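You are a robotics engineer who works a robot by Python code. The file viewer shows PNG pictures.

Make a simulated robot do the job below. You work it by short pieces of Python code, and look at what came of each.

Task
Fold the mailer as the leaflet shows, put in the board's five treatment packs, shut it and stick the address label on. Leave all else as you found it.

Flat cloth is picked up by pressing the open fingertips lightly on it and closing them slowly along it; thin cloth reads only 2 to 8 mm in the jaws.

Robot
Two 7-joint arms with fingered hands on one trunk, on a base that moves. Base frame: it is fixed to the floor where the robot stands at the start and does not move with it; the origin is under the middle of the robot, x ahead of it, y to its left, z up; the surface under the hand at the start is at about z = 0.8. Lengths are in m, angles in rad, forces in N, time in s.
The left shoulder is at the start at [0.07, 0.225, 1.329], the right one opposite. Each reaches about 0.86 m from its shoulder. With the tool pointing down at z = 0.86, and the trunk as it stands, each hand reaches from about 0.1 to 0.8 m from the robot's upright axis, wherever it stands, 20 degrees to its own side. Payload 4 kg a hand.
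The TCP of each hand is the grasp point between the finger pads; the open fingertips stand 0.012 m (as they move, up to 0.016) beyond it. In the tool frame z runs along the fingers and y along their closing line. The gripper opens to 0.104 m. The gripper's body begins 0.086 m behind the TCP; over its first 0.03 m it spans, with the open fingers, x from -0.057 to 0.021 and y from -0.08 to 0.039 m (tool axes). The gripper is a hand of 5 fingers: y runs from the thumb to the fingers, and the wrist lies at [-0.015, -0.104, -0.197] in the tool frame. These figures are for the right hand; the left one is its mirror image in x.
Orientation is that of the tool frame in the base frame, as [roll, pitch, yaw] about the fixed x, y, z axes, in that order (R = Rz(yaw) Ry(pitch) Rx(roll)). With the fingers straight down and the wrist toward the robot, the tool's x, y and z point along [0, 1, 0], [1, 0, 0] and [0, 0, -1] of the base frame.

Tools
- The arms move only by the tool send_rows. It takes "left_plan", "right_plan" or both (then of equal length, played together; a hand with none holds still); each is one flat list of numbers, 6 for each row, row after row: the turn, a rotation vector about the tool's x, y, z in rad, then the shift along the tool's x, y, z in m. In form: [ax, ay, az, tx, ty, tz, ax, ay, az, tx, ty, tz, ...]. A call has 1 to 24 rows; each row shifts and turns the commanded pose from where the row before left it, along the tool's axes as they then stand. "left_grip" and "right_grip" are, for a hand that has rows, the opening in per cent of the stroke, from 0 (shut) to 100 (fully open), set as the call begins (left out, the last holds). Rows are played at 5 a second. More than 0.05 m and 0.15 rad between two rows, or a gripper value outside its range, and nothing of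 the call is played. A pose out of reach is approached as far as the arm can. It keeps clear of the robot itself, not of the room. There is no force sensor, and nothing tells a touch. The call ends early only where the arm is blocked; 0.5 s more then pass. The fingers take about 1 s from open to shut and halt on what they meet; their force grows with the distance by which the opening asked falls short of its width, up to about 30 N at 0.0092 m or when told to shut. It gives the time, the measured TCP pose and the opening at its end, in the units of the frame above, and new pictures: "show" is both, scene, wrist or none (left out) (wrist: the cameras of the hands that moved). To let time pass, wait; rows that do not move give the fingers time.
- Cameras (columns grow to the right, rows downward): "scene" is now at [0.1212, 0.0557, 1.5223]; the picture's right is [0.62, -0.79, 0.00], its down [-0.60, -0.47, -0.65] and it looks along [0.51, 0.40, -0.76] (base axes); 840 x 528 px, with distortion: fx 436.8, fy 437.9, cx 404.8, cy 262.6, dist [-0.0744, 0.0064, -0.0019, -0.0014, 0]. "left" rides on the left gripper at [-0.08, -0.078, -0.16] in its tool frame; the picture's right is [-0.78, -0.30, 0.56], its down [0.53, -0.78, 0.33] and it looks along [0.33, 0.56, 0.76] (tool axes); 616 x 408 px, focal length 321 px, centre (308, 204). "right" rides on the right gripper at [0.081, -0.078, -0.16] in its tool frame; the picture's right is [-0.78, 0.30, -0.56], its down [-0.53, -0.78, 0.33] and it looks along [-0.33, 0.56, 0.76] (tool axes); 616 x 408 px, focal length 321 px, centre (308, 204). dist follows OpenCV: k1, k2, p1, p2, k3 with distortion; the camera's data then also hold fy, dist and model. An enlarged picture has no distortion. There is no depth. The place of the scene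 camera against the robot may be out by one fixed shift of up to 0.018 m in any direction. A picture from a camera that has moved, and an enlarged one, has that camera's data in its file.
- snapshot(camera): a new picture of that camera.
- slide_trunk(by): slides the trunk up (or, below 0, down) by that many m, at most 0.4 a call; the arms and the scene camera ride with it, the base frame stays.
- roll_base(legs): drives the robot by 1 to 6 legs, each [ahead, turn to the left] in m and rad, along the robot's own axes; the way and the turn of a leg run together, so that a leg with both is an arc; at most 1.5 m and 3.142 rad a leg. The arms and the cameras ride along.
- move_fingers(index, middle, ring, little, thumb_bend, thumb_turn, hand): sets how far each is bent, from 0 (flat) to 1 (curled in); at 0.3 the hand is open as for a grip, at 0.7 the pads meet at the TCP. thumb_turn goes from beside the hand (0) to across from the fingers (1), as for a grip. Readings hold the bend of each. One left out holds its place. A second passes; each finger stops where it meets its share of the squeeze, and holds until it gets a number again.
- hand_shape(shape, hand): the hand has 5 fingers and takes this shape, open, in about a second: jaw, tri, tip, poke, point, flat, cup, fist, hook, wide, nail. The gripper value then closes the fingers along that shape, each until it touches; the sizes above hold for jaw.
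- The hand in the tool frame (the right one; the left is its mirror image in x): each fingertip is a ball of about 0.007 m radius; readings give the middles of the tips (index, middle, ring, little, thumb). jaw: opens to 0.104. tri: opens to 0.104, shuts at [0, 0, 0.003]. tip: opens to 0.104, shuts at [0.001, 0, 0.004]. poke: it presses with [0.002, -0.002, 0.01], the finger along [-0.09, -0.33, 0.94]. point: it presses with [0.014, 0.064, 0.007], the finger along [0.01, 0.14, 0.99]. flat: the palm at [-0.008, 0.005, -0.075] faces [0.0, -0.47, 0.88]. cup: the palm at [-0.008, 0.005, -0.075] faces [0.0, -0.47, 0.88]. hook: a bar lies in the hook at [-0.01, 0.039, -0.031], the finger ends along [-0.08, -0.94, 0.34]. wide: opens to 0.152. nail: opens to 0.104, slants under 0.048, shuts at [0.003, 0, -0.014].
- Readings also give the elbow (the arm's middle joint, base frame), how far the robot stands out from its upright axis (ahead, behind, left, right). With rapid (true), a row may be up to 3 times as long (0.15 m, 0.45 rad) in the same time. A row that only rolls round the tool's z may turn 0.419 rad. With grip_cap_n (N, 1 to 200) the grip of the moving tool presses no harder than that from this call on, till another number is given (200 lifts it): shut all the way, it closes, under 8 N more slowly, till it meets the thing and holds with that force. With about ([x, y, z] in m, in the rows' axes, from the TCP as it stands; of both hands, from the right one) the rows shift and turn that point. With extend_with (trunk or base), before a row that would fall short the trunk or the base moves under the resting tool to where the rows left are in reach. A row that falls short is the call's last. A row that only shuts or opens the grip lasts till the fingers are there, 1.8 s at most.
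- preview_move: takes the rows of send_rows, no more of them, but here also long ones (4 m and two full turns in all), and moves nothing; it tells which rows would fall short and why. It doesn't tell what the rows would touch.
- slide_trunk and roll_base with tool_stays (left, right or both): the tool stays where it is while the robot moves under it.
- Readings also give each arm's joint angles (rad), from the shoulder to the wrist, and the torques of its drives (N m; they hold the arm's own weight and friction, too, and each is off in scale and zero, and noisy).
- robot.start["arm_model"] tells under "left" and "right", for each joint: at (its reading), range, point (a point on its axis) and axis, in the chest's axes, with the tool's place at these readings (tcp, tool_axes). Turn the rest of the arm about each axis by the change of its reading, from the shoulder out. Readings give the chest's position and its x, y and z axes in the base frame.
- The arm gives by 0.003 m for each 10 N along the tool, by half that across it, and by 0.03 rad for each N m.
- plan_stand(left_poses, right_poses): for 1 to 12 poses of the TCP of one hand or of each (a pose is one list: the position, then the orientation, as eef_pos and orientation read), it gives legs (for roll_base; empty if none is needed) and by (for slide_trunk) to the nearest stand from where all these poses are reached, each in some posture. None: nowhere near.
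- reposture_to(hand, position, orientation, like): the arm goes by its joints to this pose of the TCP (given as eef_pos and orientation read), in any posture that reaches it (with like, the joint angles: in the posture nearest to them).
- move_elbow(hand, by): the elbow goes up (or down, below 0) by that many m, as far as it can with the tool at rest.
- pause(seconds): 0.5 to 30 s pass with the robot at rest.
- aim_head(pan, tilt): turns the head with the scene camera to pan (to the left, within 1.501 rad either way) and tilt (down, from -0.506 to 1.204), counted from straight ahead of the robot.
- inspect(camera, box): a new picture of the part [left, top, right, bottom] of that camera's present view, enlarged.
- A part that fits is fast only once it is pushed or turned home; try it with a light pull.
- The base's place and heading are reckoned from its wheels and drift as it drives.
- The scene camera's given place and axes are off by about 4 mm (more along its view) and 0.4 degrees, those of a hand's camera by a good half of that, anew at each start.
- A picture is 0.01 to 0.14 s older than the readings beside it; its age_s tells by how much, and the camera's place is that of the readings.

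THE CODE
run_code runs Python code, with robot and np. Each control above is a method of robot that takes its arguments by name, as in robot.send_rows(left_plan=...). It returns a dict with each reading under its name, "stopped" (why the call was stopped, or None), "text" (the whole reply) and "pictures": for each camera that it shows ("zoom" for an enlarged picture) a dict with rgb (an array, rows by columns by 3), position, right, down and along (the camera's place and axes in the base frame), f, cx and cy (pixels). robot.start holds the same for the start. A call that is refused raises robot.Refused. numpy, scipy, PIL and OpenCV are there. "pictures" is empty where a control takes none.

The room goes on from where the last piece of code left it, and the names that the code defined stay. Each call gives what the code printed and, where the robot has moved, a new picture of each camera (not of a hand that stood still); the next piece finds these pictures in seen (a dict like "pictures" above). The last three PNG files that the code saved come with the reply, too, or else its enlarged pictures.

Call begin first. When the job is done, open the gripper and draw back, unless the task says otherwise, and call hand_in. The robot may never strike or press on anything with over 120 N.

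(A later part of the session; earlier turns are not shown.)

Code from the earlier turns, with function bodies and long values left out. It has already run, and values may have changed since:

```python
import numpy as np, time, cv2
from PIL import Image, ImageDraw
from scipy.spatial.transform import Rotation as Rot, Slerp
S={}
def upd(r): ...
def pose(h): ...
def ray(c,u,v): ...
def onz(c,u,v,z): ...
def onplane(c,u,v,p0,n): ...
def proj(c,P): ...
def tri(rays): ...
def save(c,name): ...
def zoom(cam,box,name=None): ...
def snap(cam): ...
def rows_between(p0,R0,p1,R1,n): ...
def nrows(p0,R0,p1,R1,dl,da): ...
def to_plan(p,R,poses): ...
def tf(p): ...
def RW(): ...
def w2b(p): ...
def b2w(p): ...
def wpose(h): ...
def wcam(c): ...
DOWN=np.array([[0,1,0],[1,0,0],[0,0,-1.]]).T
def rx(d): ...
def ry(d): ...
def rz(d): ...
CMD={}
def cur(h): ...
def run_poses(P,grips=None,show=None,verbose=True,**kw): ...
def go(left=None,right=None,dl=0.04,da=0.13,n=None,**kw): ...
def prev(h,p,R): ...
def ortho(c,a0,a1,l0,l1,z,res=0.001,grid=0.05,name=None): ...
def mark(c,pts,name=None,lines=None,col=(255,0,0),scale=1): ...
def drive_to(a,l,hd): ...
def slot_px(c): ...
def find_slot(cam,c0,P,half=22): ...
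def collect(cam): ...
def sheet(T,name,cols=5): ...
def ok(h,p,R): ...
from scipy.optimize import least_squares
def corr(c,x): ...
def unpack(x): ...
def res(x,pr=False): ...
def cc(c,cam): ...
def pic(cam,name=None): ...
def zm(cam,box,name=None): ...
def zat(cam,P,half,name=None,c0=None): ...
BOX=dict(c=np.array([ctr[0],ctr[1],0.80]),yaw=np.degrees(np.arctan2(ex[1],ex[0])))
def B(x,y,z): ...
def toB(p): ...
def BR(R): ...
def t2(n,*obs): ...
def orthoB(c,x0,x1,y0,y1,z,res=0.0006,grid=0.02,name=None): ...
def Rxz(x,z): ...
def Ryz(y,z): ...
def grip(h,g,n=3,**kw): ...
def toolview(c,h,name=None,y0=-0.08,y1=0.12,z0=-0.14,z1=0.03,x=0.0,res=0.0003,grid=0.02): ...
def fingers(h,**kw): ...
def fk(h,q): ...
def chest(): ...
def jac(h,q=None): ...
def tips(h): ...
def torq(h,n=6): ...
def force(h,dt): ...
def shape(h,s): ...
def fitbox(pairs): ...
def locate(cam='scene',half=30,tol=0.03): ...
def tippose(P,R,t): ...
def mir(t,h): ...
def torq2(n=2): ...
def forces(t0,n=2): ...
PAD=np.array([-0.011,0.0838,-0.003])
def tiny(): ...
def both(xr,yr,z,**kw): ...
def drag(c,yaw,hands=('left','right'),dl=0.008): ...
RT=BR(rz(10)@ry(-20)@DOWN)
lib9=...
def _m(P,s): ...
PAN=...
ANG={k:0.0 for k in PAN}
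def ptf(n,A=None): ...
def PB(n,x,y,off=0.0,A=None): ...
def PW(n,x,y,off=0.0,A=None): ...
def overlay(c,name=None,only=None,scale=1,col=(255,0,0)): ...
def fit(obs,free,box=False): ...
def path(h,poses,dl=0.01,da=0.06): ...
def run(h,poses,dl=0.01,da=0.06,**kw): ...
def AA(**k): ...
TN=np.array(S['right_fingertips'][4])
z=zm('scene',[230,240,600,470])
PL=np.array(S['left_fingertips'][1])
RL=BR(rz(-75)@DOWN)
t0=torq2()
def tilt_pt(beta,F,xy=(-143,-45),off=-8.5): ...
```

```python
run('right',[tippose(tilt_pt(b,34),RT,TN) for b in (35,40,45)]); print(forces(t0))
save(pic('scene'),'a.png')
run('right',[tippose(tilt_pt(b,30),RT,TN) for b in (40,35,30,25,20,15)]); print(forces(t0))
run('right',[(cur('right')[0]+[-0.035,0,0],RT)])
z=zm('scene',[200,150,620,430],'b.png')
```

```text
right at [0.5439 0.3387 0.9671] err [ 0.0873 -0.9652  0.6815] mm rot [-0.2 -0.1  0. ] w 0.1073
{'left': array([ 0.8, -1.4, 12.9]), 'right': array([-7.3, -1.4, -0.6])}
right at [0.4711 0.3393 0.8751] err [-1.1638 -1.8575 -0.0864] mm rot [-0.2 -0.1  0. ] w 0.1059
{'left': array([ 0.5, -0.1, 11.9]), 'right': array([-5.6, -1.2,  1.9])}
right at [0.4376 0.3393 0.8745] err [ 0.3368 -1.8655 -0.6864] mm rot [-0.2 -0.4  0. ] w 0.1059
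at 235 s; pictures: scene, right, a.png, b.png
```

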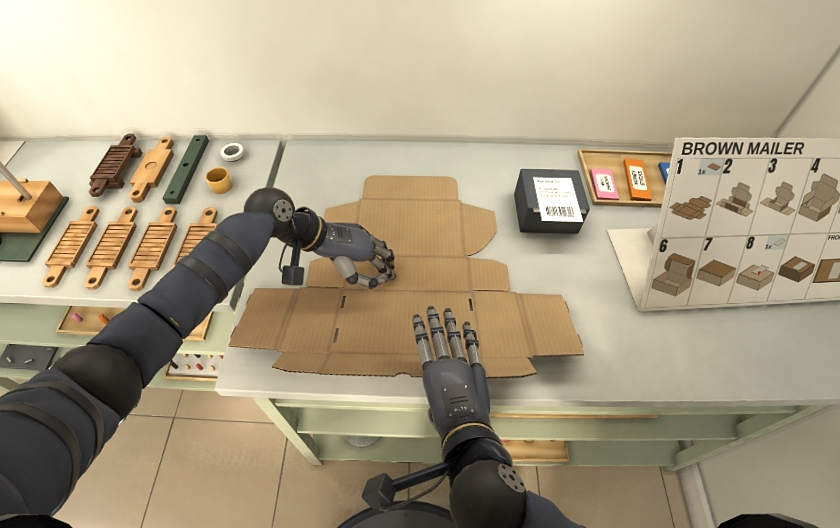

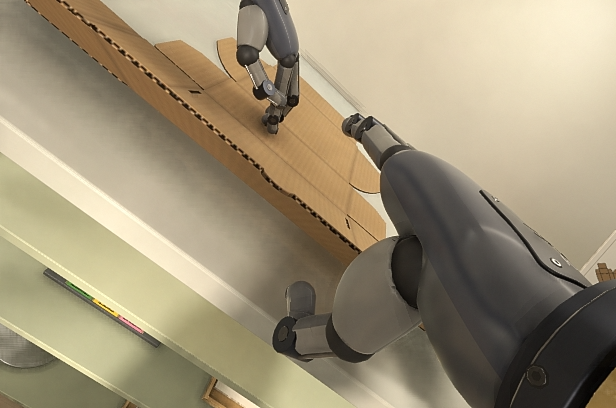

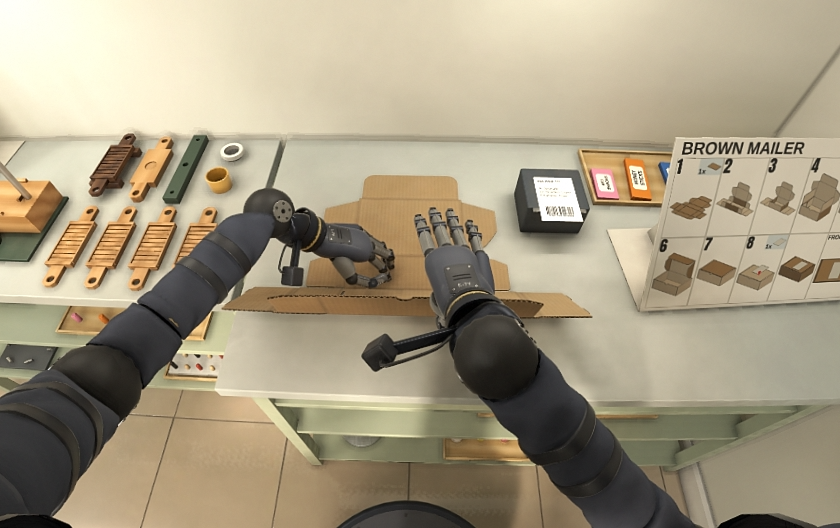

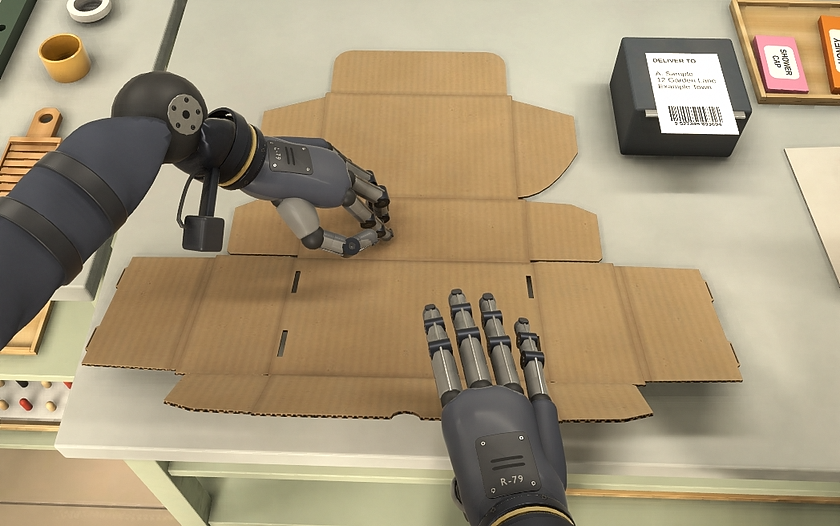

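```python
go(right=(cur('right')[0]+[-0.02,-0.03,0.04],RT),verbose=False)
go(left=(cur('left')[0]+[0,0,0.025],None),dl=0.005,verbose=False)
go(left=(cur('left')[0]+[0,0,0.08],None),verbose=False)
shape('left','jaw'); grip('left',90,5); print(S['left_fingertips'])
RL=BR(rz(-88)@DOWN)
print(ok('left',B(-0.012,0.045,0.02),RL)[0])
go(left=(B(-0.012,0.045,0.09),RL))
go(left=(B(-0.012,0.045,0.022),RL),dl=0.008); t0=torq2()
go(left=(B(-0.012,0.045,0.004),RL),dl=0.005); print(forces(t0))
ANG['K']=20
z=zm('scene',[200,130,620,430]); overlay(z,'a.png')
```

```text
[[-0.0058, 0.0528, 0.0035], [0.0113, 0.054, 0.0037], [0.0273, 0.0537, 0.0], [0.0426, 0.0538, -0.0178], [-0.0001, -0.0542, 0.0028]]
True
left at [0.5607 0.426  0.8885] err [ 1.7738  0.4453 -1.5   ] mm rot [ 0.2 -0.3  0.1] w 0.0947
left at [0.5608 0.4254 0.8204] err [ 1.8859 -0.127  -1.6   ] mm rot [ 0.1 -0.1  0.1] w 0.0947
left at [0.5601 0.4232 0.8131] err [ 1.1978 -2.3239  9.1   ] mm rot [-1.1 -0.8  0.1] w 0.0927
{'left': array([-1.7,  1.3, 18.9]), 'right': array([ 1. , -0. , -0.7])}
at 247 s; pictures: scene, right, left, a.png
```

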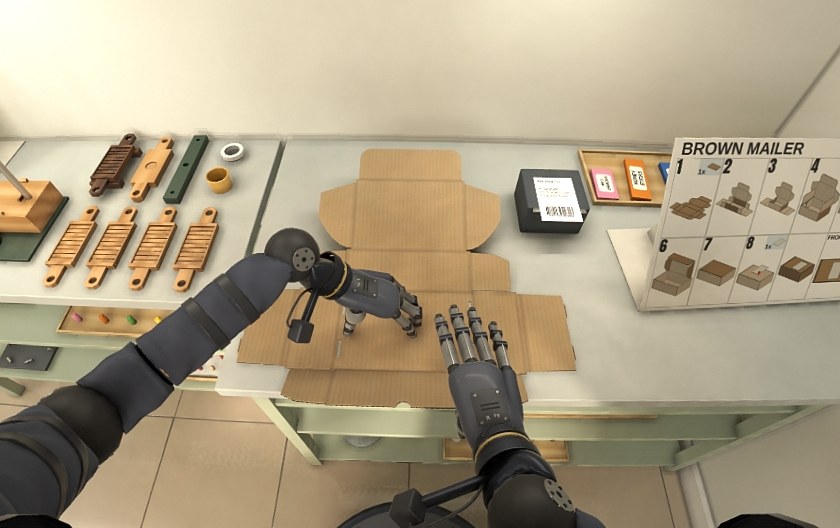

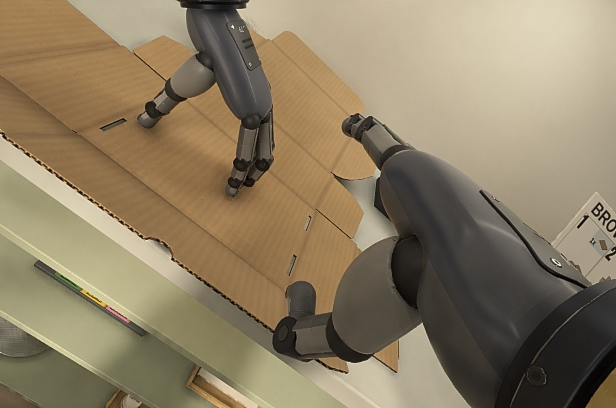

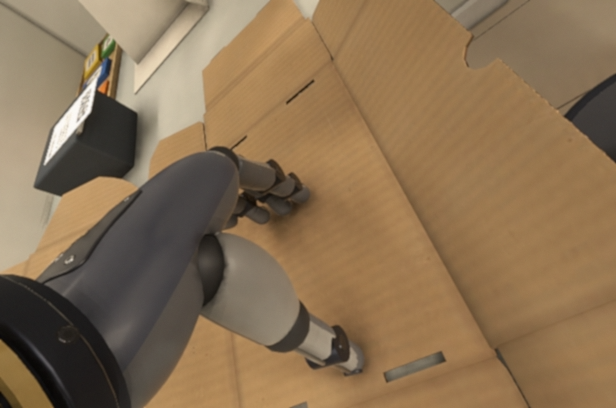

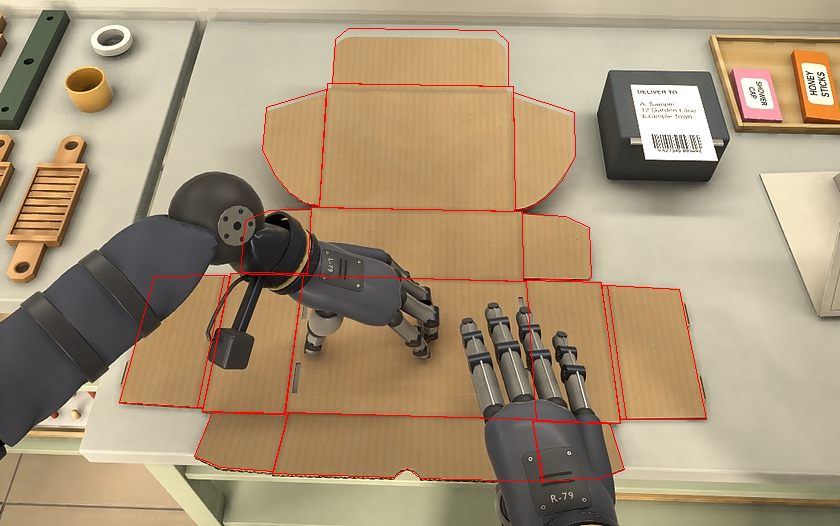

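```python
RT=BR(ry(-20)@DOWN)
run('right',[tippose(B(-0.18,-0.07,0.05),RT,TN),tippose(B(-0.175,-0.07,0.014),RT,TN),tippose(PW('F',-143,-70,-8.5,AA(F=21)),RT,TN)],verbose=False)
t0=torq2()
run('right',[tippose(PW('F',-143,-70,-8.5,AA(F=a)),RT,TN) for a in range(25,91,5)]); print(forces(t0))
run('right',[tippose(PW('F',-143,-70,-8.5,AA(F=a)),RT,TN) for a in (95,100,105,110,114)]); print(forces(t0), toB(tips('right')[4]))
ANG['F']=110; z1=zm('scene',[260,260,560,420]); overlay(z1,'a.png',only=['base','F','FEl','FEr'])
run('right',[tippose(PW('F',-143,-70,-8.5,AA(F=a)),RT,TN) for a in range(110,69,-5)]); print(forces(t0))
ANG['F']=90; z2=zm('scene',[260,260,560,420]); overlay(z2,'b.png',only=['base','F','FEl','FEr'])
```

```text
right at [0.5101 0.3103 0.8577] err [-1.0362 -0.23   -3.3748] mm rot [-0.2 -0.5 -0.1] w 0.1103
{'left': array([ 4. , -3.9, -2. ]), 'right': array([-6.5, -1.6, -1.3])}
right at [0.5411 0.311  0.857 ] err [ 2.1734  1.0554 -1.7829] mm rot [-0.2 -0.4 -0. ] w 0.1098
{'left': array([ 5. , -5.1, -3. ]), 'right': array([-8.4, -1.1,  0.9])} [-0.058  -0.0677  0.0608]
right at [0.4897 0.3112 0.8523] err [ 0.7785  0.1999 -1.8572] mm rot [-0.2 -0.4 -0. ] w 0.106
{'left': array([ 4.6, -5.5, -2.3]), 'right': array([-2.5, -0.8,  0.8])}
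at 262 s; pictures: scene, right, a.png, b.png
```

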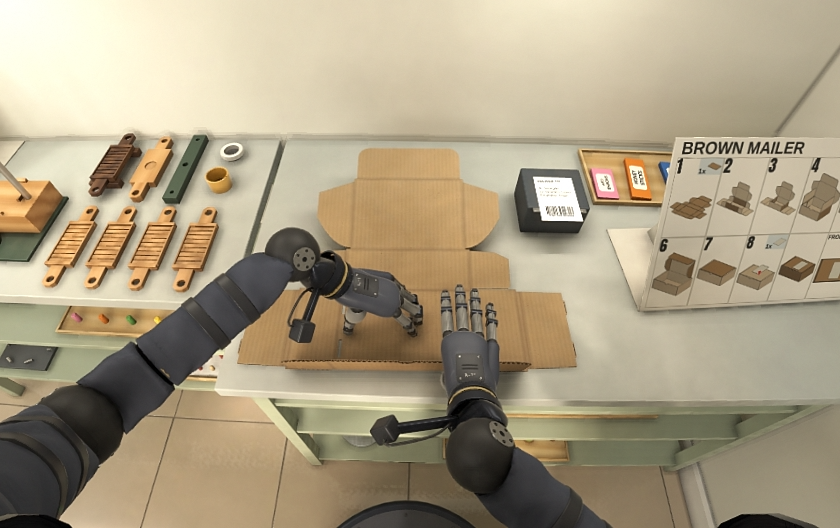

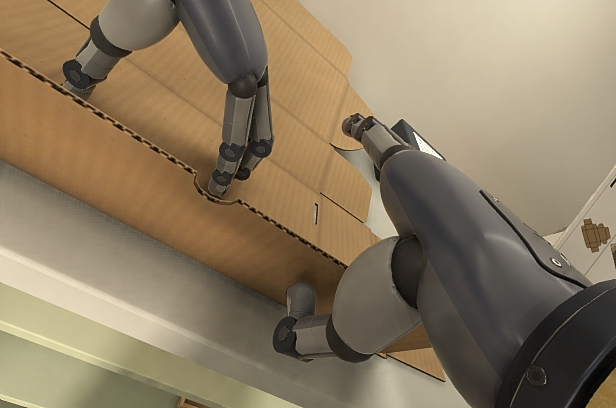

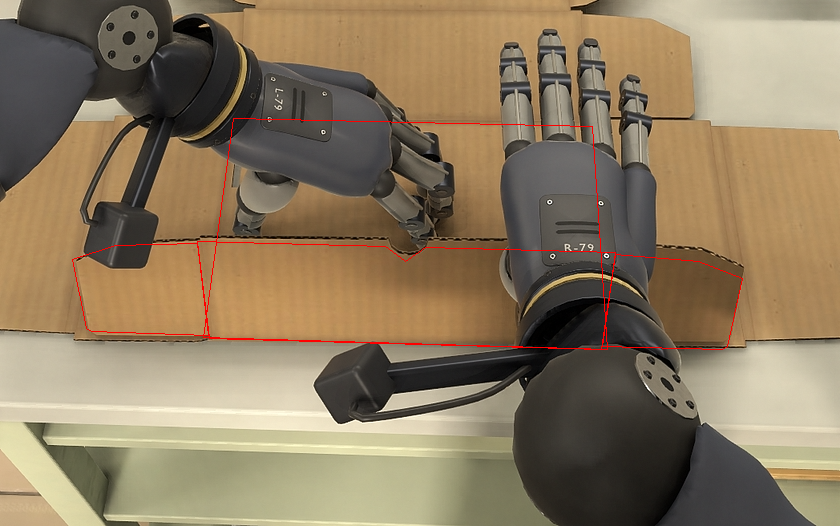

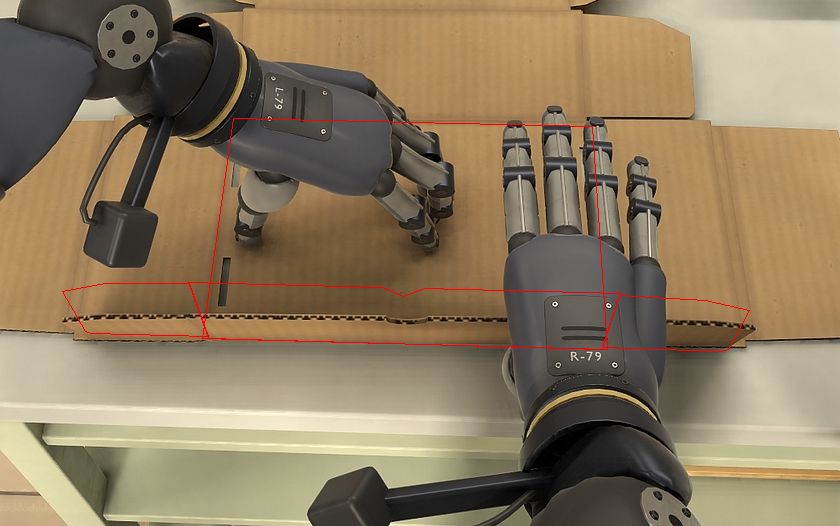

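```python
run('right',[tippose(B(-0.15,-0.07,0.05),RT,TN)],verbose=False)
T=[]
for w in (0.5,5,15):
    upd(robot.pause(seconds=w)); z2=zm('scene',[270,330,420,400]); T.append(np.array(overlay(z2,None,only=['base'])))
save(np.vstack([t[100:400] for t in T]),'a.png')
for a in (65,70,75,80):
    print(a,proj(z2,[PW('F',-154,115,0,AA(F=a)),PW('F',-154,11,0,AA(F=a)),PW('FEl',-137,187,0,AA(F=a))]).round(0).tolist())
```

```text
65 [[308.0, 296.0], [708.0, 307.0], [54.0, 285.0]]
70 [[310.0, 269.0], [708.0, 281.0], [56.0, 264.0]]
75 [[312.0, 243.0], [709.0, 254.0], [58.0, 244.0]]
80 [[315.0, 217.0], [710.0, 228.0], [61.0, 225.0]]
at 284 s; pictures: scene, right, a.png
```

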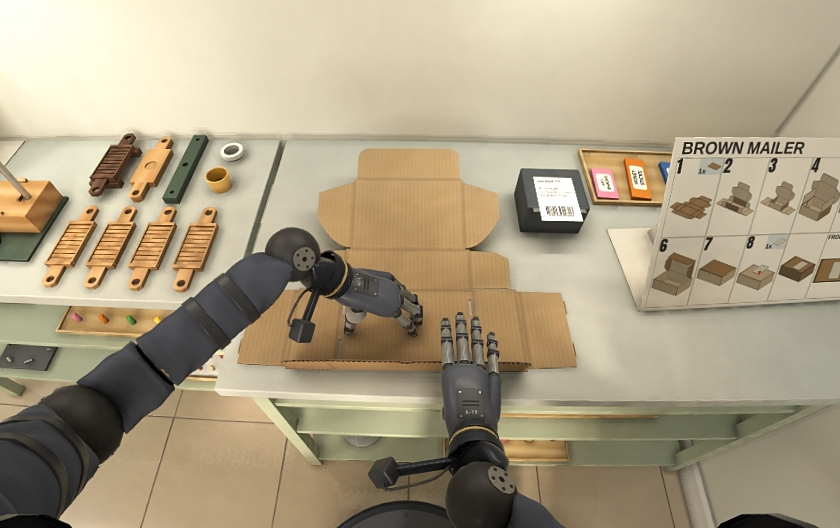

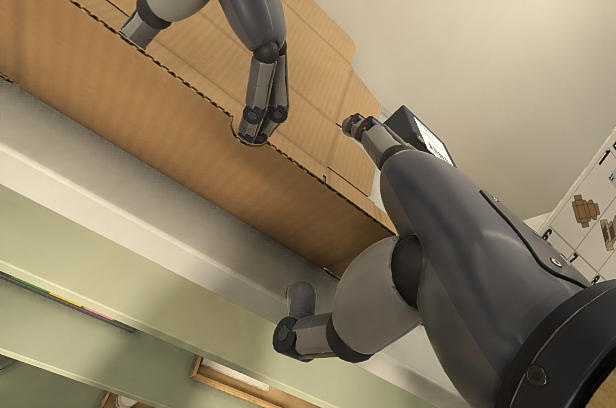

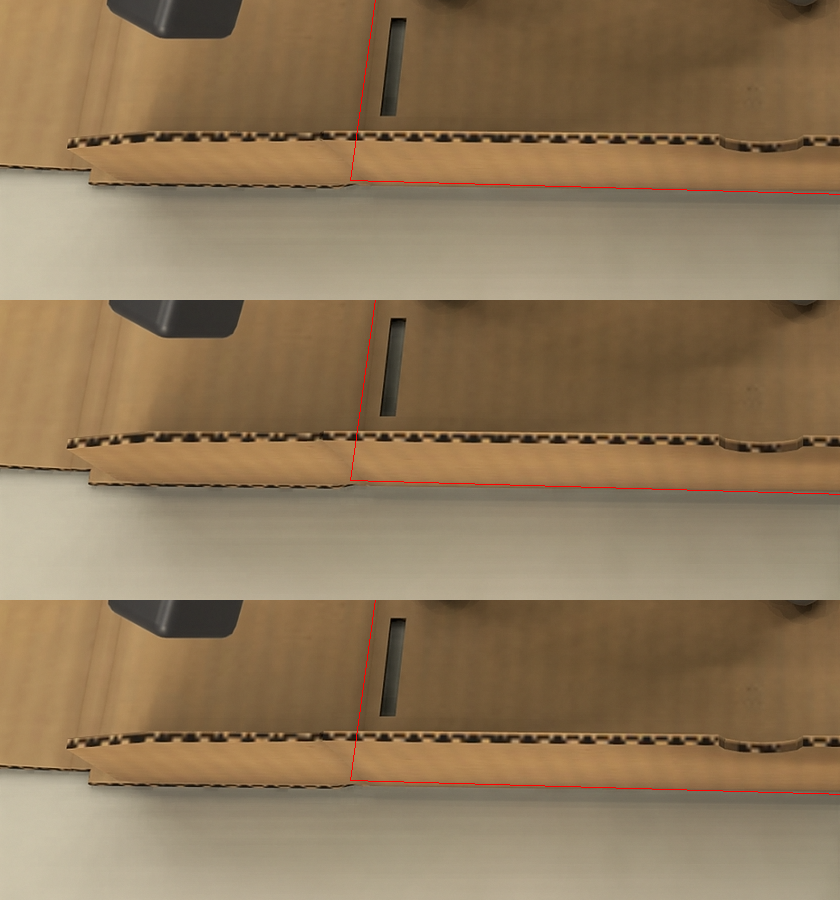

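```python
def showF(angs,name='a.png'):
    z2=zm('scene',[270,320,420,400]); im=Image.fromarray(z2['rgb']); d=ImageDraw.Draw(im)
    for a in angs:
        q=proj(z2,[PW('F',-154,100,0,AA(F=a)),PW('F',-154,80,0,AA(F=a))]); d.line([tuple(x) for x in q],fill=(255,0,0)); d.text((q[1][0]+3,q[1][1]-5),str(a),fill=(255,0,0))
    return np.array(im)[0:400,200:620]
run('right',[tippose(PW('F',-143,-70,-8.5,AA(F=a)),RT,TN) for a in list(range(65,111,5))+[114]],verbose=False)
a=showF(range(70,131,5))
upd(robot.pause(seconds=20))
run('right',[tippose(PW('F',-143,-70,-8.5,AA(F=a)),RT,TN) for a in range(110,59,-5)],verbose=False)
b=showF(range(70,131,5)); save(np.hstack([a,b]),'a.png')
```

```text
at 310 s; pictures: scene, right, a.png
```

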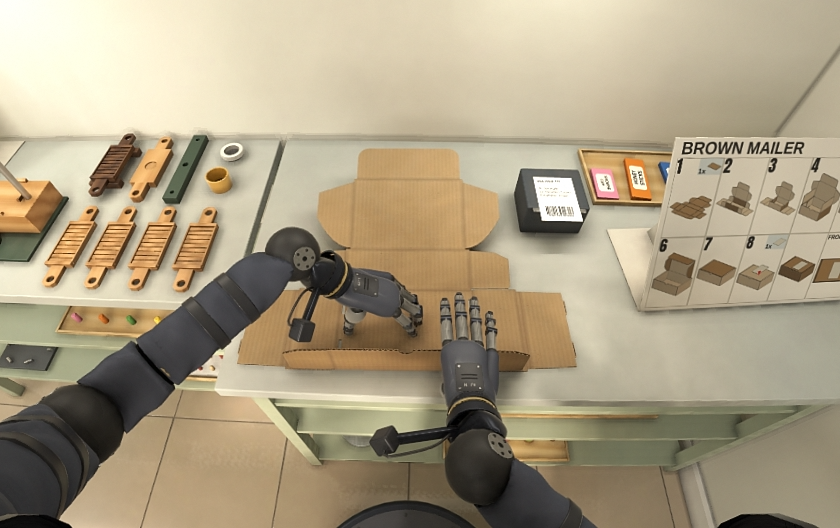

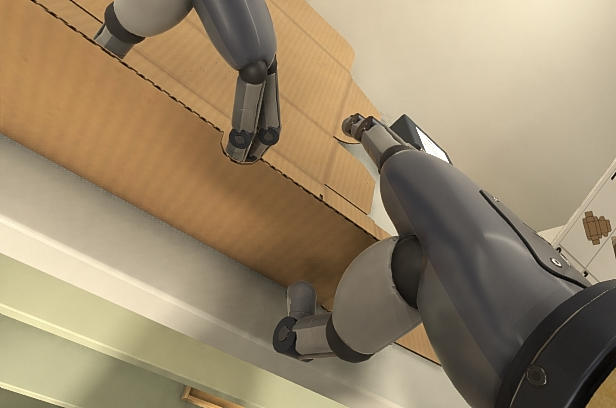

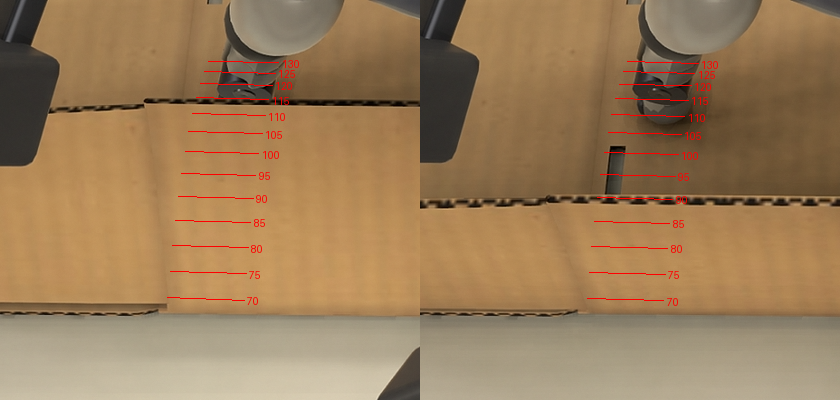

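```python
ANG['F']=90
go(right=(B(-0.12,-0.12,0.16),RT),verbose=False)
fingers('right',thumb_bend=0.0,thumb_turn=0.0); upd(robot.pause(seconds=1))
fingers('right',index=0.8,middle=0.8,ring=0.8,little=0.8); upd(robot.pause(seconds=1.5)); print(S['right_fingertips'])
HK=np.array(S['right_fingertips'][1])
print(PB('T',375,-60),PW('T',375,-60))
for tilt in (-15,-30,-45):
    R=BR(ry(tilt)@DOWN); print(tilt,ok('right',*tippose(PW('T',395,-70,-15),R,HK))[1][:400])
```

```text
!! stop/err
right hand out of reach, approached as far as the arm can: row 4 (row 4: the arm would meet the robot's body; short by 0.028 m and 0.0 rad)
right joints allow a turn about the tool's z of: [0.873, -5.76]
[[0.0058, -0.0119, -0.0144], [-0.0088, -0.0109, -0.0154], [-0.025, -0.0112, -0.0164], [-0.0425, -0.0065, -0.025], [0.1086, -0.043, -0.0869]]
[ 0.357  -0.06    0.1031] [0.9256 0.3129 0.9031]
-15 right hand would fall short: row 1 (row 1: the arm is stretched; short by 0.073 m and 0.0 rad; no clear posture reaches the last pose from here; it does with the base 0.1 m ahead and 0.0 to the left and the trunk moved by -0.15; with extend_with the robot looks for a place from which the rows are in reach)
right fingertips at the last pose, as now bent (base frame): [[0.789, 0.632, 0.867], [0.794,
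-30 right hand would fall short: row 1 (row 1: the arm is stretched; short by 0.06 m and 0.017 rad; the last pose is in reach with the trunk moved by -0.2 m; with extend_with the robot looks for a place from which the rows are in reach)
right fingertips at the last pose, as now bent (base frame): [[0.789, 0.633, 0.867], [0.794, 0.62, 0.87], [0.798, 0.604, 0.87], [0.804, 0.588, 0.88], [0.696, 0.71, 0.9
-45 right hand would fall short: row 1 (row 1: the arm is stretched; short by 0.064 m and 0.052 rad; the last pose is in reach with the trunk moved by -0.15 m; with extend_with the robot looks for a place from which the rows are in reach)
right fingertips at the last pose, as now bent (base frame): [[0.79, 0.633, 0.867], [0.794, 0.619, 0.87], [0.798, 0.604, 0.869], [0.801, 0.587, 0.879], [0.687, 0.707
at 316 s; pictures: scene, right
```

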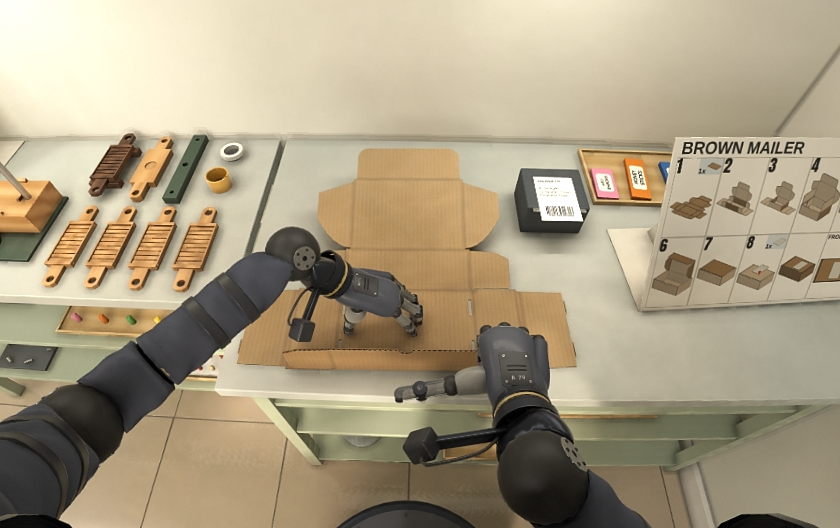

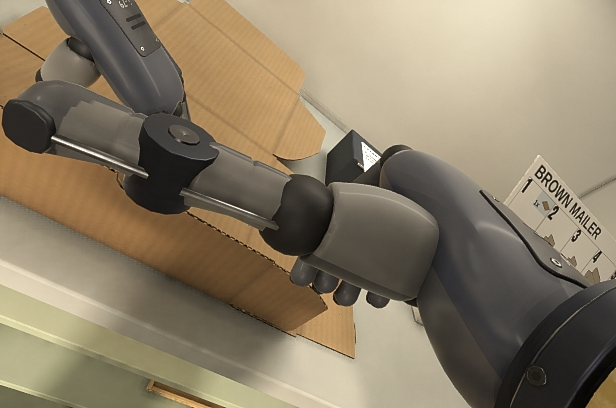

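```python
_rp=run_poses
def run_poses(P,**kw):
    r=_rp(P,**kw)
    if r.get('stopped') or 'out of reach' in r['text']:
        for h in P:
            if r.get('stopped') or (h+' hand out of reach') in r['text']: CMD[h]=wpose(h)
        raise RuntimeError('move ended short')
    return r
CMD['right']=wpose('right')
go(right=(B(0.08,-0.14,0.20),BR(ry(-30)@DOWN)))
go(left=(cur('left')[0]+[0,0,0.012],None),verbose=False)
r=upd(robot.slide_trunk(by=-0.17,tool_stays='both')); print(r['stopped'],S['chest position'],b2w(S['left_elbow']),b2w(S['right_elbow']))
for h in CMD: print(h,wpose(h)[0]-CMD[h][0])
for tilt in (-25,-35,-45):
    R=BR(ry(tilt)@DOWN); print(tilt,ok('right',*tippose(PW('T',393,-70,-15),R,HK))[1][:200])
upd(robot.aim_head(pan=0,tilt=0.8))
```

```text
right at [0.6462 0.2404 0.9986] err [-0.8697  1.7007 -1.4   ] mm rot [ 0.1  0.5 -0.2] w 0.1152
None [-0.0302, 0.3916, 1.1141] [0.381  0.7429 0.8977] [0.3733 0.0772 0.8587]
right [ 0.0002  0.0014 -0.004 ]
left [ 0.0023 -0.0006 -0.0008]
-25 every row is in reach
right fingertips at the last pose, as now bent (base frame): [[0.782, 0.62, 0.89], [0.787, 0.607, 0.892], [0.79, 0.591, 0.895], [0.788, 0.578, 0.904], [0.692, 0.698, 0.944]]
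-35 every row is in reach
right fingertips at the last pose, as now bent (base frame): [[0.782, 0.62, 0.89], [0.787, 0.607, 0.892], [0.789, 0.591, 0.895], [0.786, 0.577, 0.902], [0.684, 0.696, 0.933]]
-45 every row is in reach
right fingertips at the last pose, as now bent (base frame): [[0.783, 0.62, 0.89], [0.787, 0.607, 0.892], [0.789, 0.591, 0.894], [0.785, 0.577, 0.9], [0.679, 0.694, 0.92]]
at 323 s; pictures: scene, right
```

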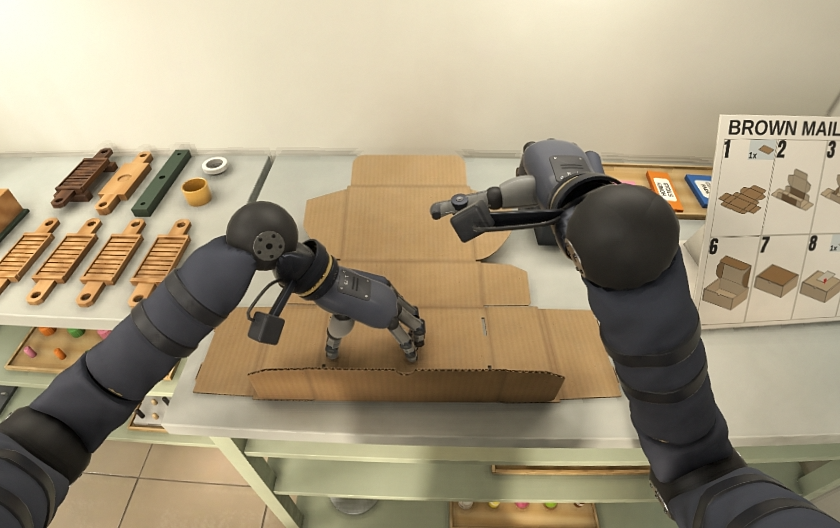

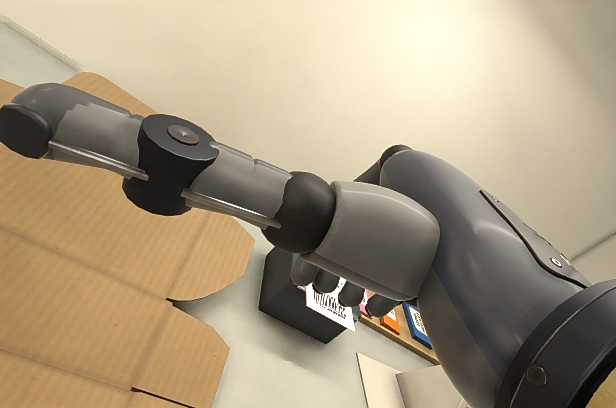

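```python
for h in ('right','left'):
    r=upd(robot.move_elbow(hand=h,by=0.14)); print(h,b2w(S[h+'_elbow']),wpose(h)[0]-CMD[h][0],S[h+'_joint angles'])
t0=torq2()
go(left=(B(-0.012,0.045,0.006),RL),dl=0.005); print(forces(t0))
RH=BR(ry(-25)@DOWN)
go(right=tippose(PW('T',392,-70,35),RH,HK)); print(b2w(S['right_elbow']))
z=zm('scene',[280,110,620,330]); overlay(z,'a.png')
```

```text
right [ 0.4056 -0.0547  1.0002] [ 0.0003  0.0013 -0.0039] [1.075, 0.752, -1.004, 2.325, 0.283, -1.642, 1.175]
left [0.4254 0.7992 1.0376] [ 0.0009  0.0002 -0.0013] [1.279, 0.689, -1.511, 1.834, 1.635, -0.925, -0.534]
left at [0.5601 0.4237 0.8121] err [ 1.1457 -1.8797  6.1   ] mm rot [-0.9 -0.4  0.3] w 0.0905
{'left': array([-1. ,  0.8, 15.1]), 'right': array([ 0. , -0. ,  0.4])}
right at [0.9448 0.3129 0.9282] err [-1.1677  1.6915 -4.246 ] mm rot [0.  0.2 0.1] w 0.1157
[0.4987 0.149  1.0389]
at 332 s; pictures: scene, right, a.png
```

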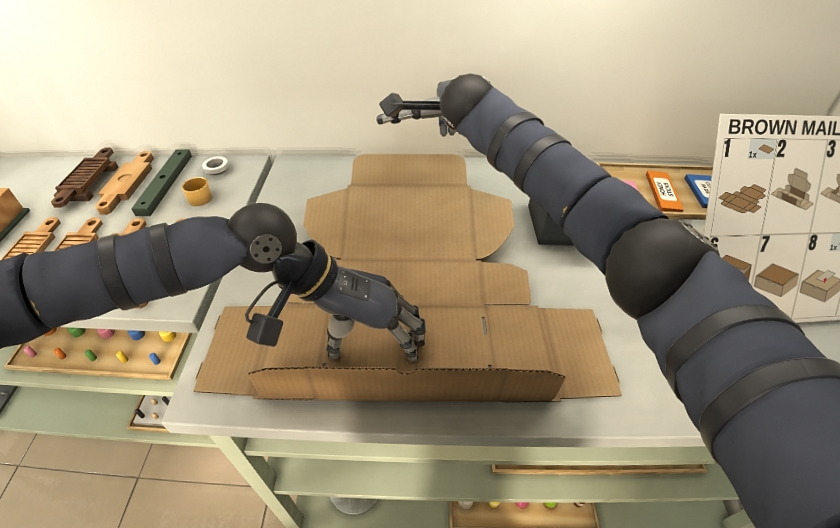

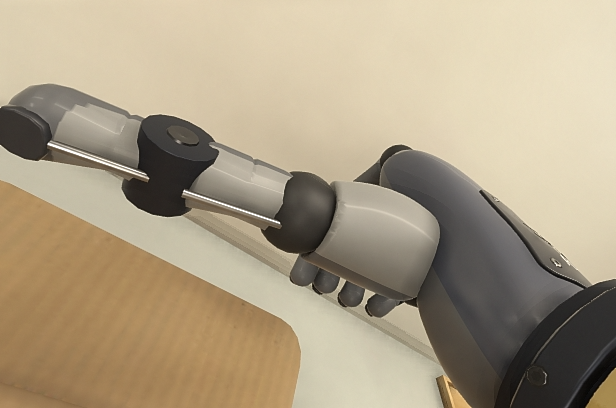

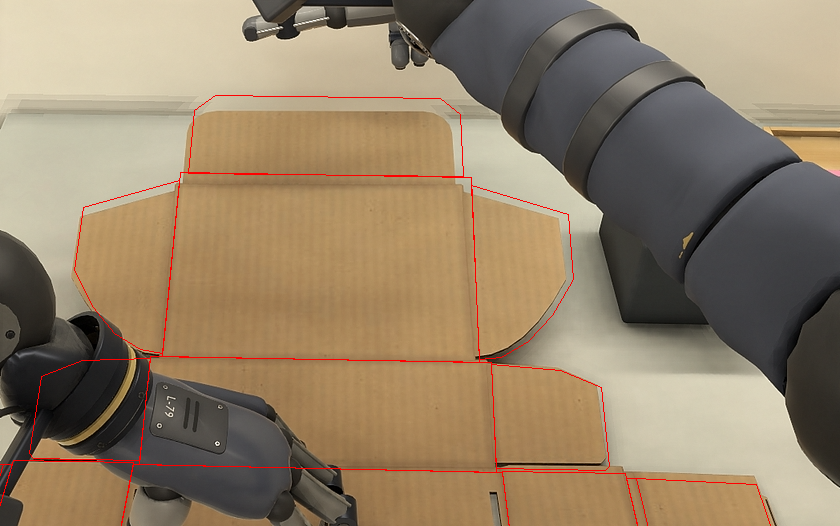

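```python
def sync(*hs):
    for h in hs: CMD[h]=wpose(h)
sync('right')
fit([(z,'T',(375,0),(322,111)),(z,'Lid',(303,107),(179,183)),(z,'K',(153.5,-115),(492,366))],['K','Lid'])
def lidpt(a,x=360,off=-8.5,y=-55): return PW('T',x,y,off,AA(K=a))
k0=ANG['K']
run('right',[tippose(lidpt(k0,392,20),RH,HK),tippose(lidpt(k0,392,-22),RH,HK),tippose(lidpt(k0,362,-22),RH,HK)])
run('right',[tippose(lidpt(a),RH,HK) for a in np.arange(k0,45,3)],dl=0.015)
save(pic('scene'),'a.png')
run('right',[tippose(lidpt(a),RH,HK) for a in np.arange(45,86,4)],dl=0.02); print(b2w(S['right_elbow']))
```

```text
{'K': np.float64(17.2), 'Lid': np.float64(-0.4)}  res [4.2 2.5 1. ]
!! stop/err
right hand out of reach, approached as far as the arm can: row 9 (row 9: joint 4 at its end (1 is at the shoulder); short by 0.009 m and 0.0 rad)
right joints allow a turn about the tool's z of: [0.0, 0.0]
right at [0.9654 0.3248 0.8707] err [24.0543 -1.5917 17.0692] mm rot [0.  0.2 0.1] w 0.1157
Traceback (most recent call last):
  File "code44", line 8, in <module>
    run('right',[tippose(lidpt(k0,392,20),RH,HK),tippose(lidpt(k0,392,-22),RH,HK),tippose(lidpt(k0,362,-22),RH,HK)])
    ~~~^^^^^^^^^^^^^^^^^^^^^^^^^^^^^^^^^^^^^^^^^^^^^^^^^^^^^^^^^^^^^^^^^^^^^^^^^^^^^^^^^^^^^^^^^^^^^^^^^^^^^^^^^^^^^
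  File "code42", line 8, in run_poses
    raise RuntimeError('move ended short')
RuntimeError: move ended short
at 334 s; pictures: scene, right
```

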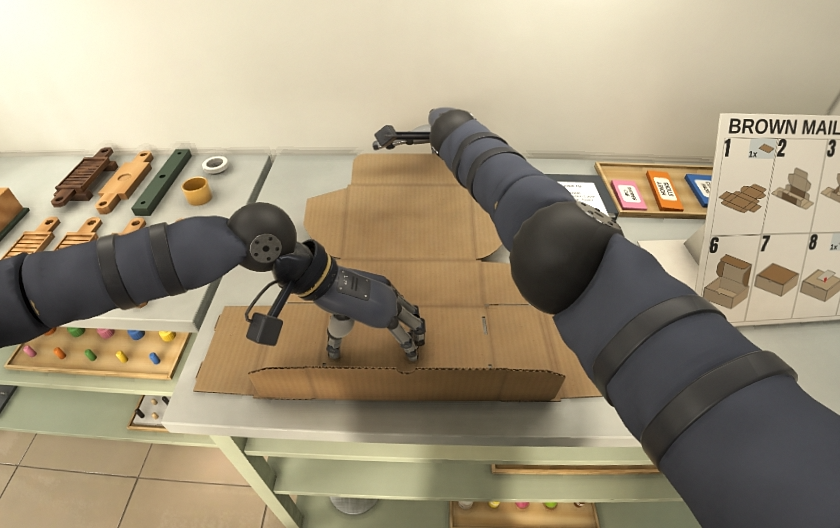

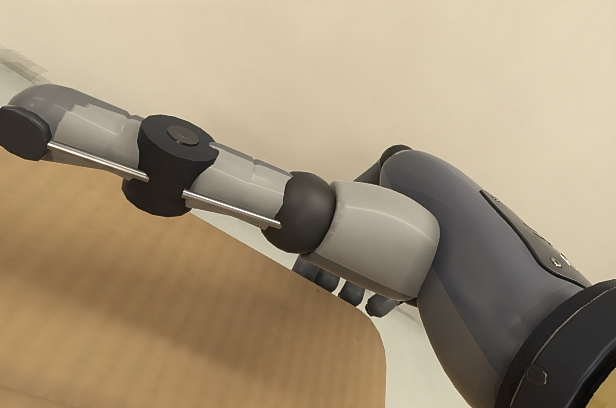

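```python
def inpanel(n,P,A=None):
    R,t=ptf(n,A); return (R.T@(toB(P)-t)*1000-[0,0,1]).round(1)
print([inpanel('T',p) for p in tips('right')[:4]])
run('right',[tippose(lidpt(k0,386,-15),RH,HK),tippose(lidpt(k0,378,-18),RH,HK),tippose(lidpt(k0,362,-18),RH,HK)],dl=0.006)
print([inpanel('T',p) for p in tips('right')[:4]])
run('right',[tippose(lidpt(a),RH,HK) for a in np.arange(k0,45,3)],dl=0.015)
```

```text
[array([389.2, -41.5, -13.7]), array([390. , -56.1, -12.6]), array([388.3, -71.9,  -8.4]), array([385.4, -83.9,   1.7])]
right at [0.9409 0.3235 0.8557] err [ 0.7257 -2.8639 -1.7603] mm rot [ 0.3 -0.3  0. ] w 0.1158
[array([361.4, -43.3, -21.1]), array([362.2, -57.9, -20. ]), array([358.6, -73.9, -13.8]), array([358.3, -86.3,  -6.6])]
right at [0.8717 0.3277 0.9829] err [-0.257  -0.1081  0.769 ] mm rot [ 0.3 -0.4 -0.2] w 0.1158
at 339 s; pictures: scene, right
```

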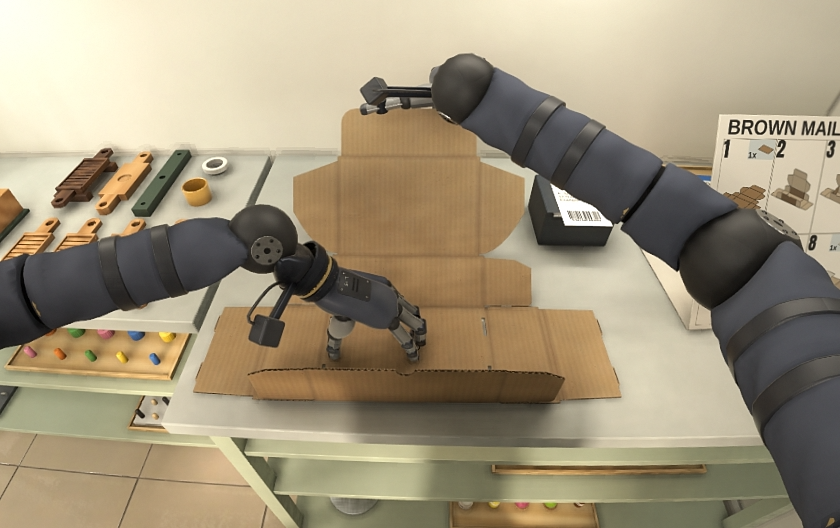

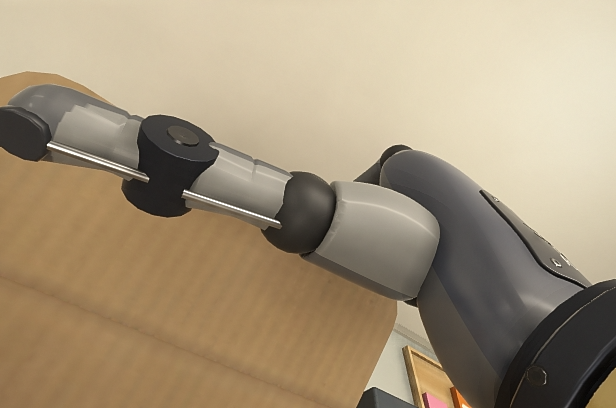

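```python
RH2=BR(ry(-15)@DOWN)
P=[tippose(lidpt(a,356),BR(ry(-25+10*(a-45)/45)@DOWN),HK) for a in np.arange(48,89,4)]
run('right',P,dl=0.02); print(b2w(S['right_elbow']))
ANG['K']=80; ANG['Lid']=9
z=zm('scene',[200,0,640,420]); overlay(z,'a.png')
```

```text
right at [0.6776 0.3325 1.0663] err [-2.3567  0.6811 -1.6648] mm rot [-0.  -0.6  0. ] w 0.1158
[0.486  0.0396 1.0976]
at 342 s; pictures: scene, right, a.png
```

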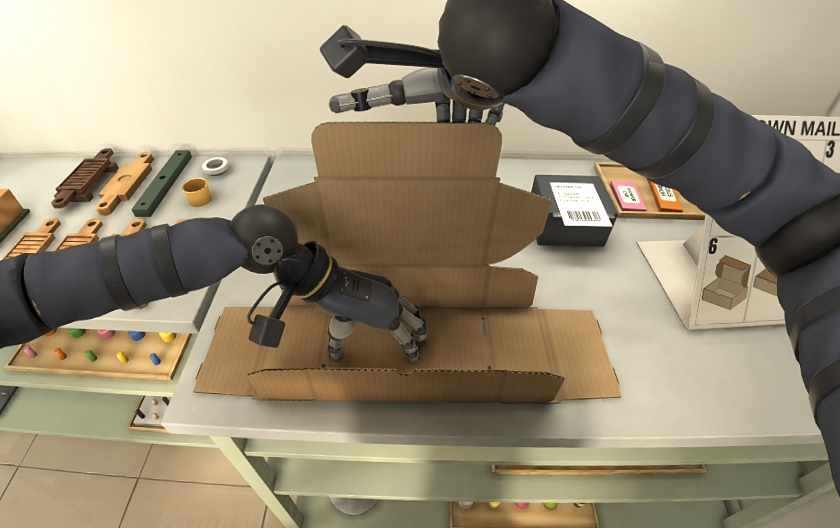

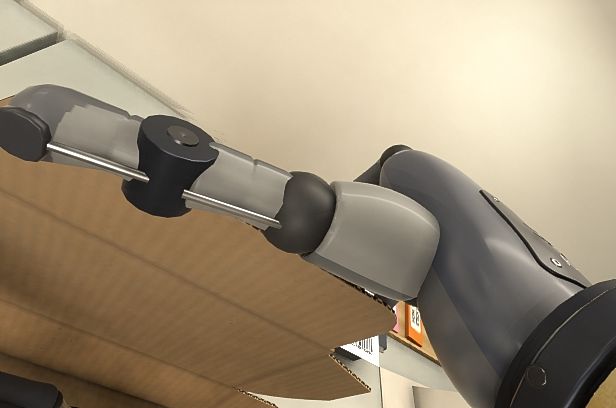

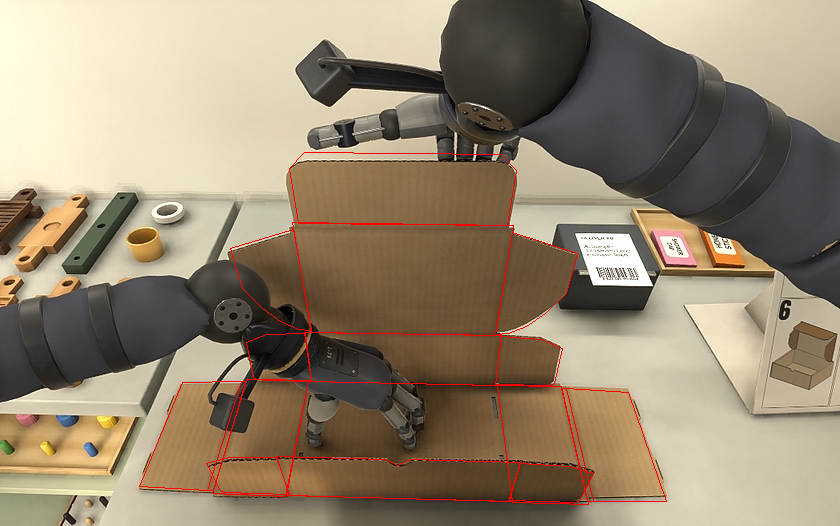

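```python
ANG['Lid']=0
run('right',[tippose(lidpt(a,356),BR(ry(-15)@DOWN),HK) for a in np.arange(84,51,-4)],dl=0.02)
go(left=(B(-0.012,0.045,0.11),RL),verbose=False)
RL2=BR(rz(-20)@DOWN)
go(left=(B(-0.02,0.235,0.11),RL2))
r=upd(robot.slide_trunk(by=0.17,tool_stays='both')); print(r['stopped'],S['chest position'],b2w(S['left_elbow']),b2w(S['right_elbow']))
sync('left','right')
upd(robot.aim_head(pan=0,tilt=0.95))
z=zm('scene',[200,60,640,420]); ANG['K']=52; overlay(z,'a.png')
```

```text
right at [0.8378 0.3289 1.0036] err [-0.9594  0.4013 -0.3618] mm rot [ 0.1 -0.3  0.2] w 0.1163
left at [0.5553 0.6142 0.9097] err [ 0.363  -1.5176 -0.3   ] mm rot [-0.3 -0.3  0.2] w 0.0937
None [-0.031, 0.3902, 1.2782] [0.291  0.9035 1.213 ] [0.4781 0.088  1.1632]
at 352 s; pictures: scene, right, left, a.png
```

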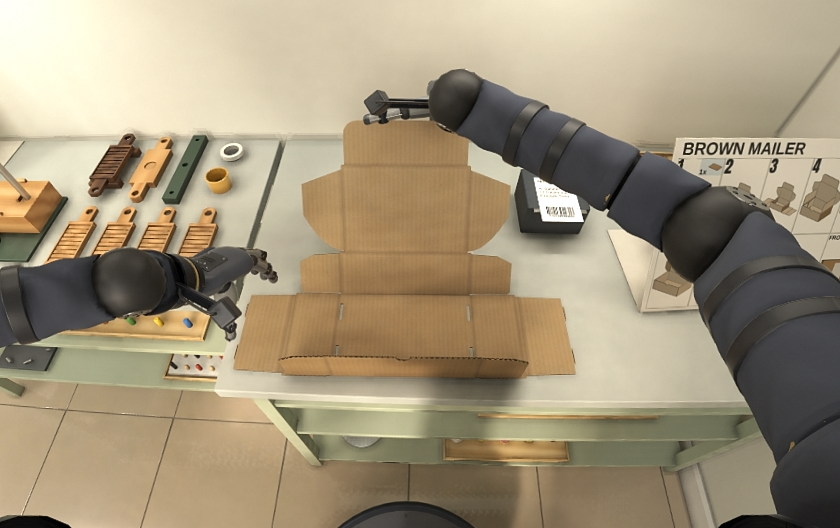

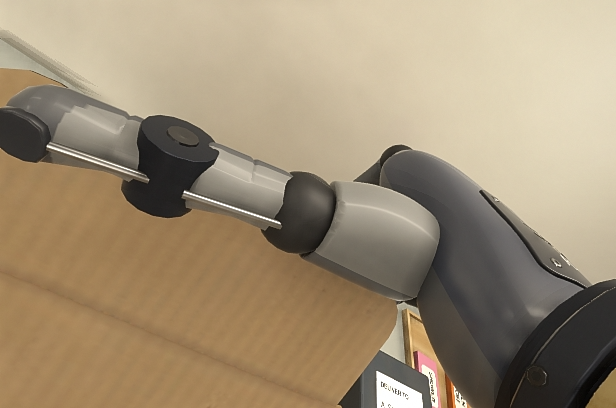

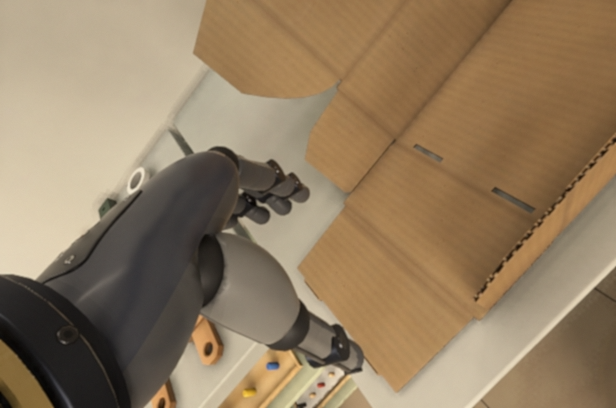

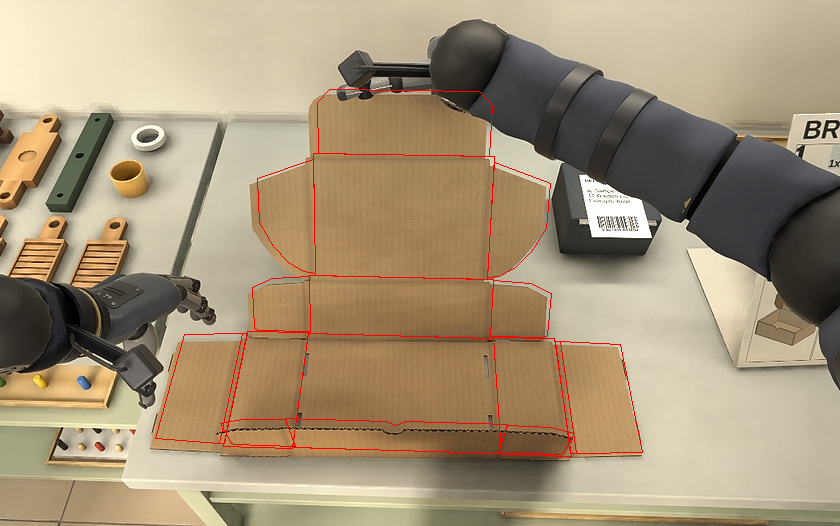

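```python
fit([(z,'Il',(-71,278),(151,446)),(z,'Il',(71,278),(179,342)),(z,'Ir',(-71,-278),(642,456)),(z,'Ir',(71,-278),(619,346)),(z,'Lid',(303,107),(306,158)),(z,'K',(153.5,-115),(497,282)),(z,'Dl',(272,175),(250,184))],['K','Lid'],box=True)
RL2=BR(rz(-20)@DOWN)
go(left=(B(0.0,0.238,0.022),RL2),dl=0.02); t0=torq2()
go(left=(B(0.0,0.238,0.005),RL2),dl=0.005); print(forces(t0), [toB(p).round(3) for p in tips('left')])
print([inpanel('T',p) for p in tips('right')[:4]])
tiny()
```

```text
{'K': np.float64(55.8), 'Lid': np.float64(-0.1)} {'c': array([0.564 , 0.3818, 0.8   ]), 'yaw': np.float64(-0.5110751733884001)} res [1.9 2.9 1.4 0.9 1.3 5.9 1.1]
left at [0.5655 0.6205 0.8234] err [-0.6337  0.6604  1.4   ] mm rot [0.3 0.1 0.4] w 0.0937
left at [0.5679 0.6189 0.8114] err [ 1.7954 -0.8561  6.4   ] mm rot [ 0.1 -0.9  0.3] w 0.092
{'left': array([-2.6,  1.4, 15.3]), 'right': array([ 1.9,  0.3, -1.4])} [array([0.048, 0.215, 0.011]), array([0.054, 0.23 , 0.011]), array([0.06 , 0.246, 0.015]), array([0.065, 0.261, 0.033]), array([-0.052,  0.257,  0.011])]
[array([353.8, -44. , -29.5]), array([355.1, -58.6, -29.2]), array([356.7, -74.1, -24.5]), array([362.7, -89.3, -18. ])]
at 357 s; pictures: scene, left, t.png
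```

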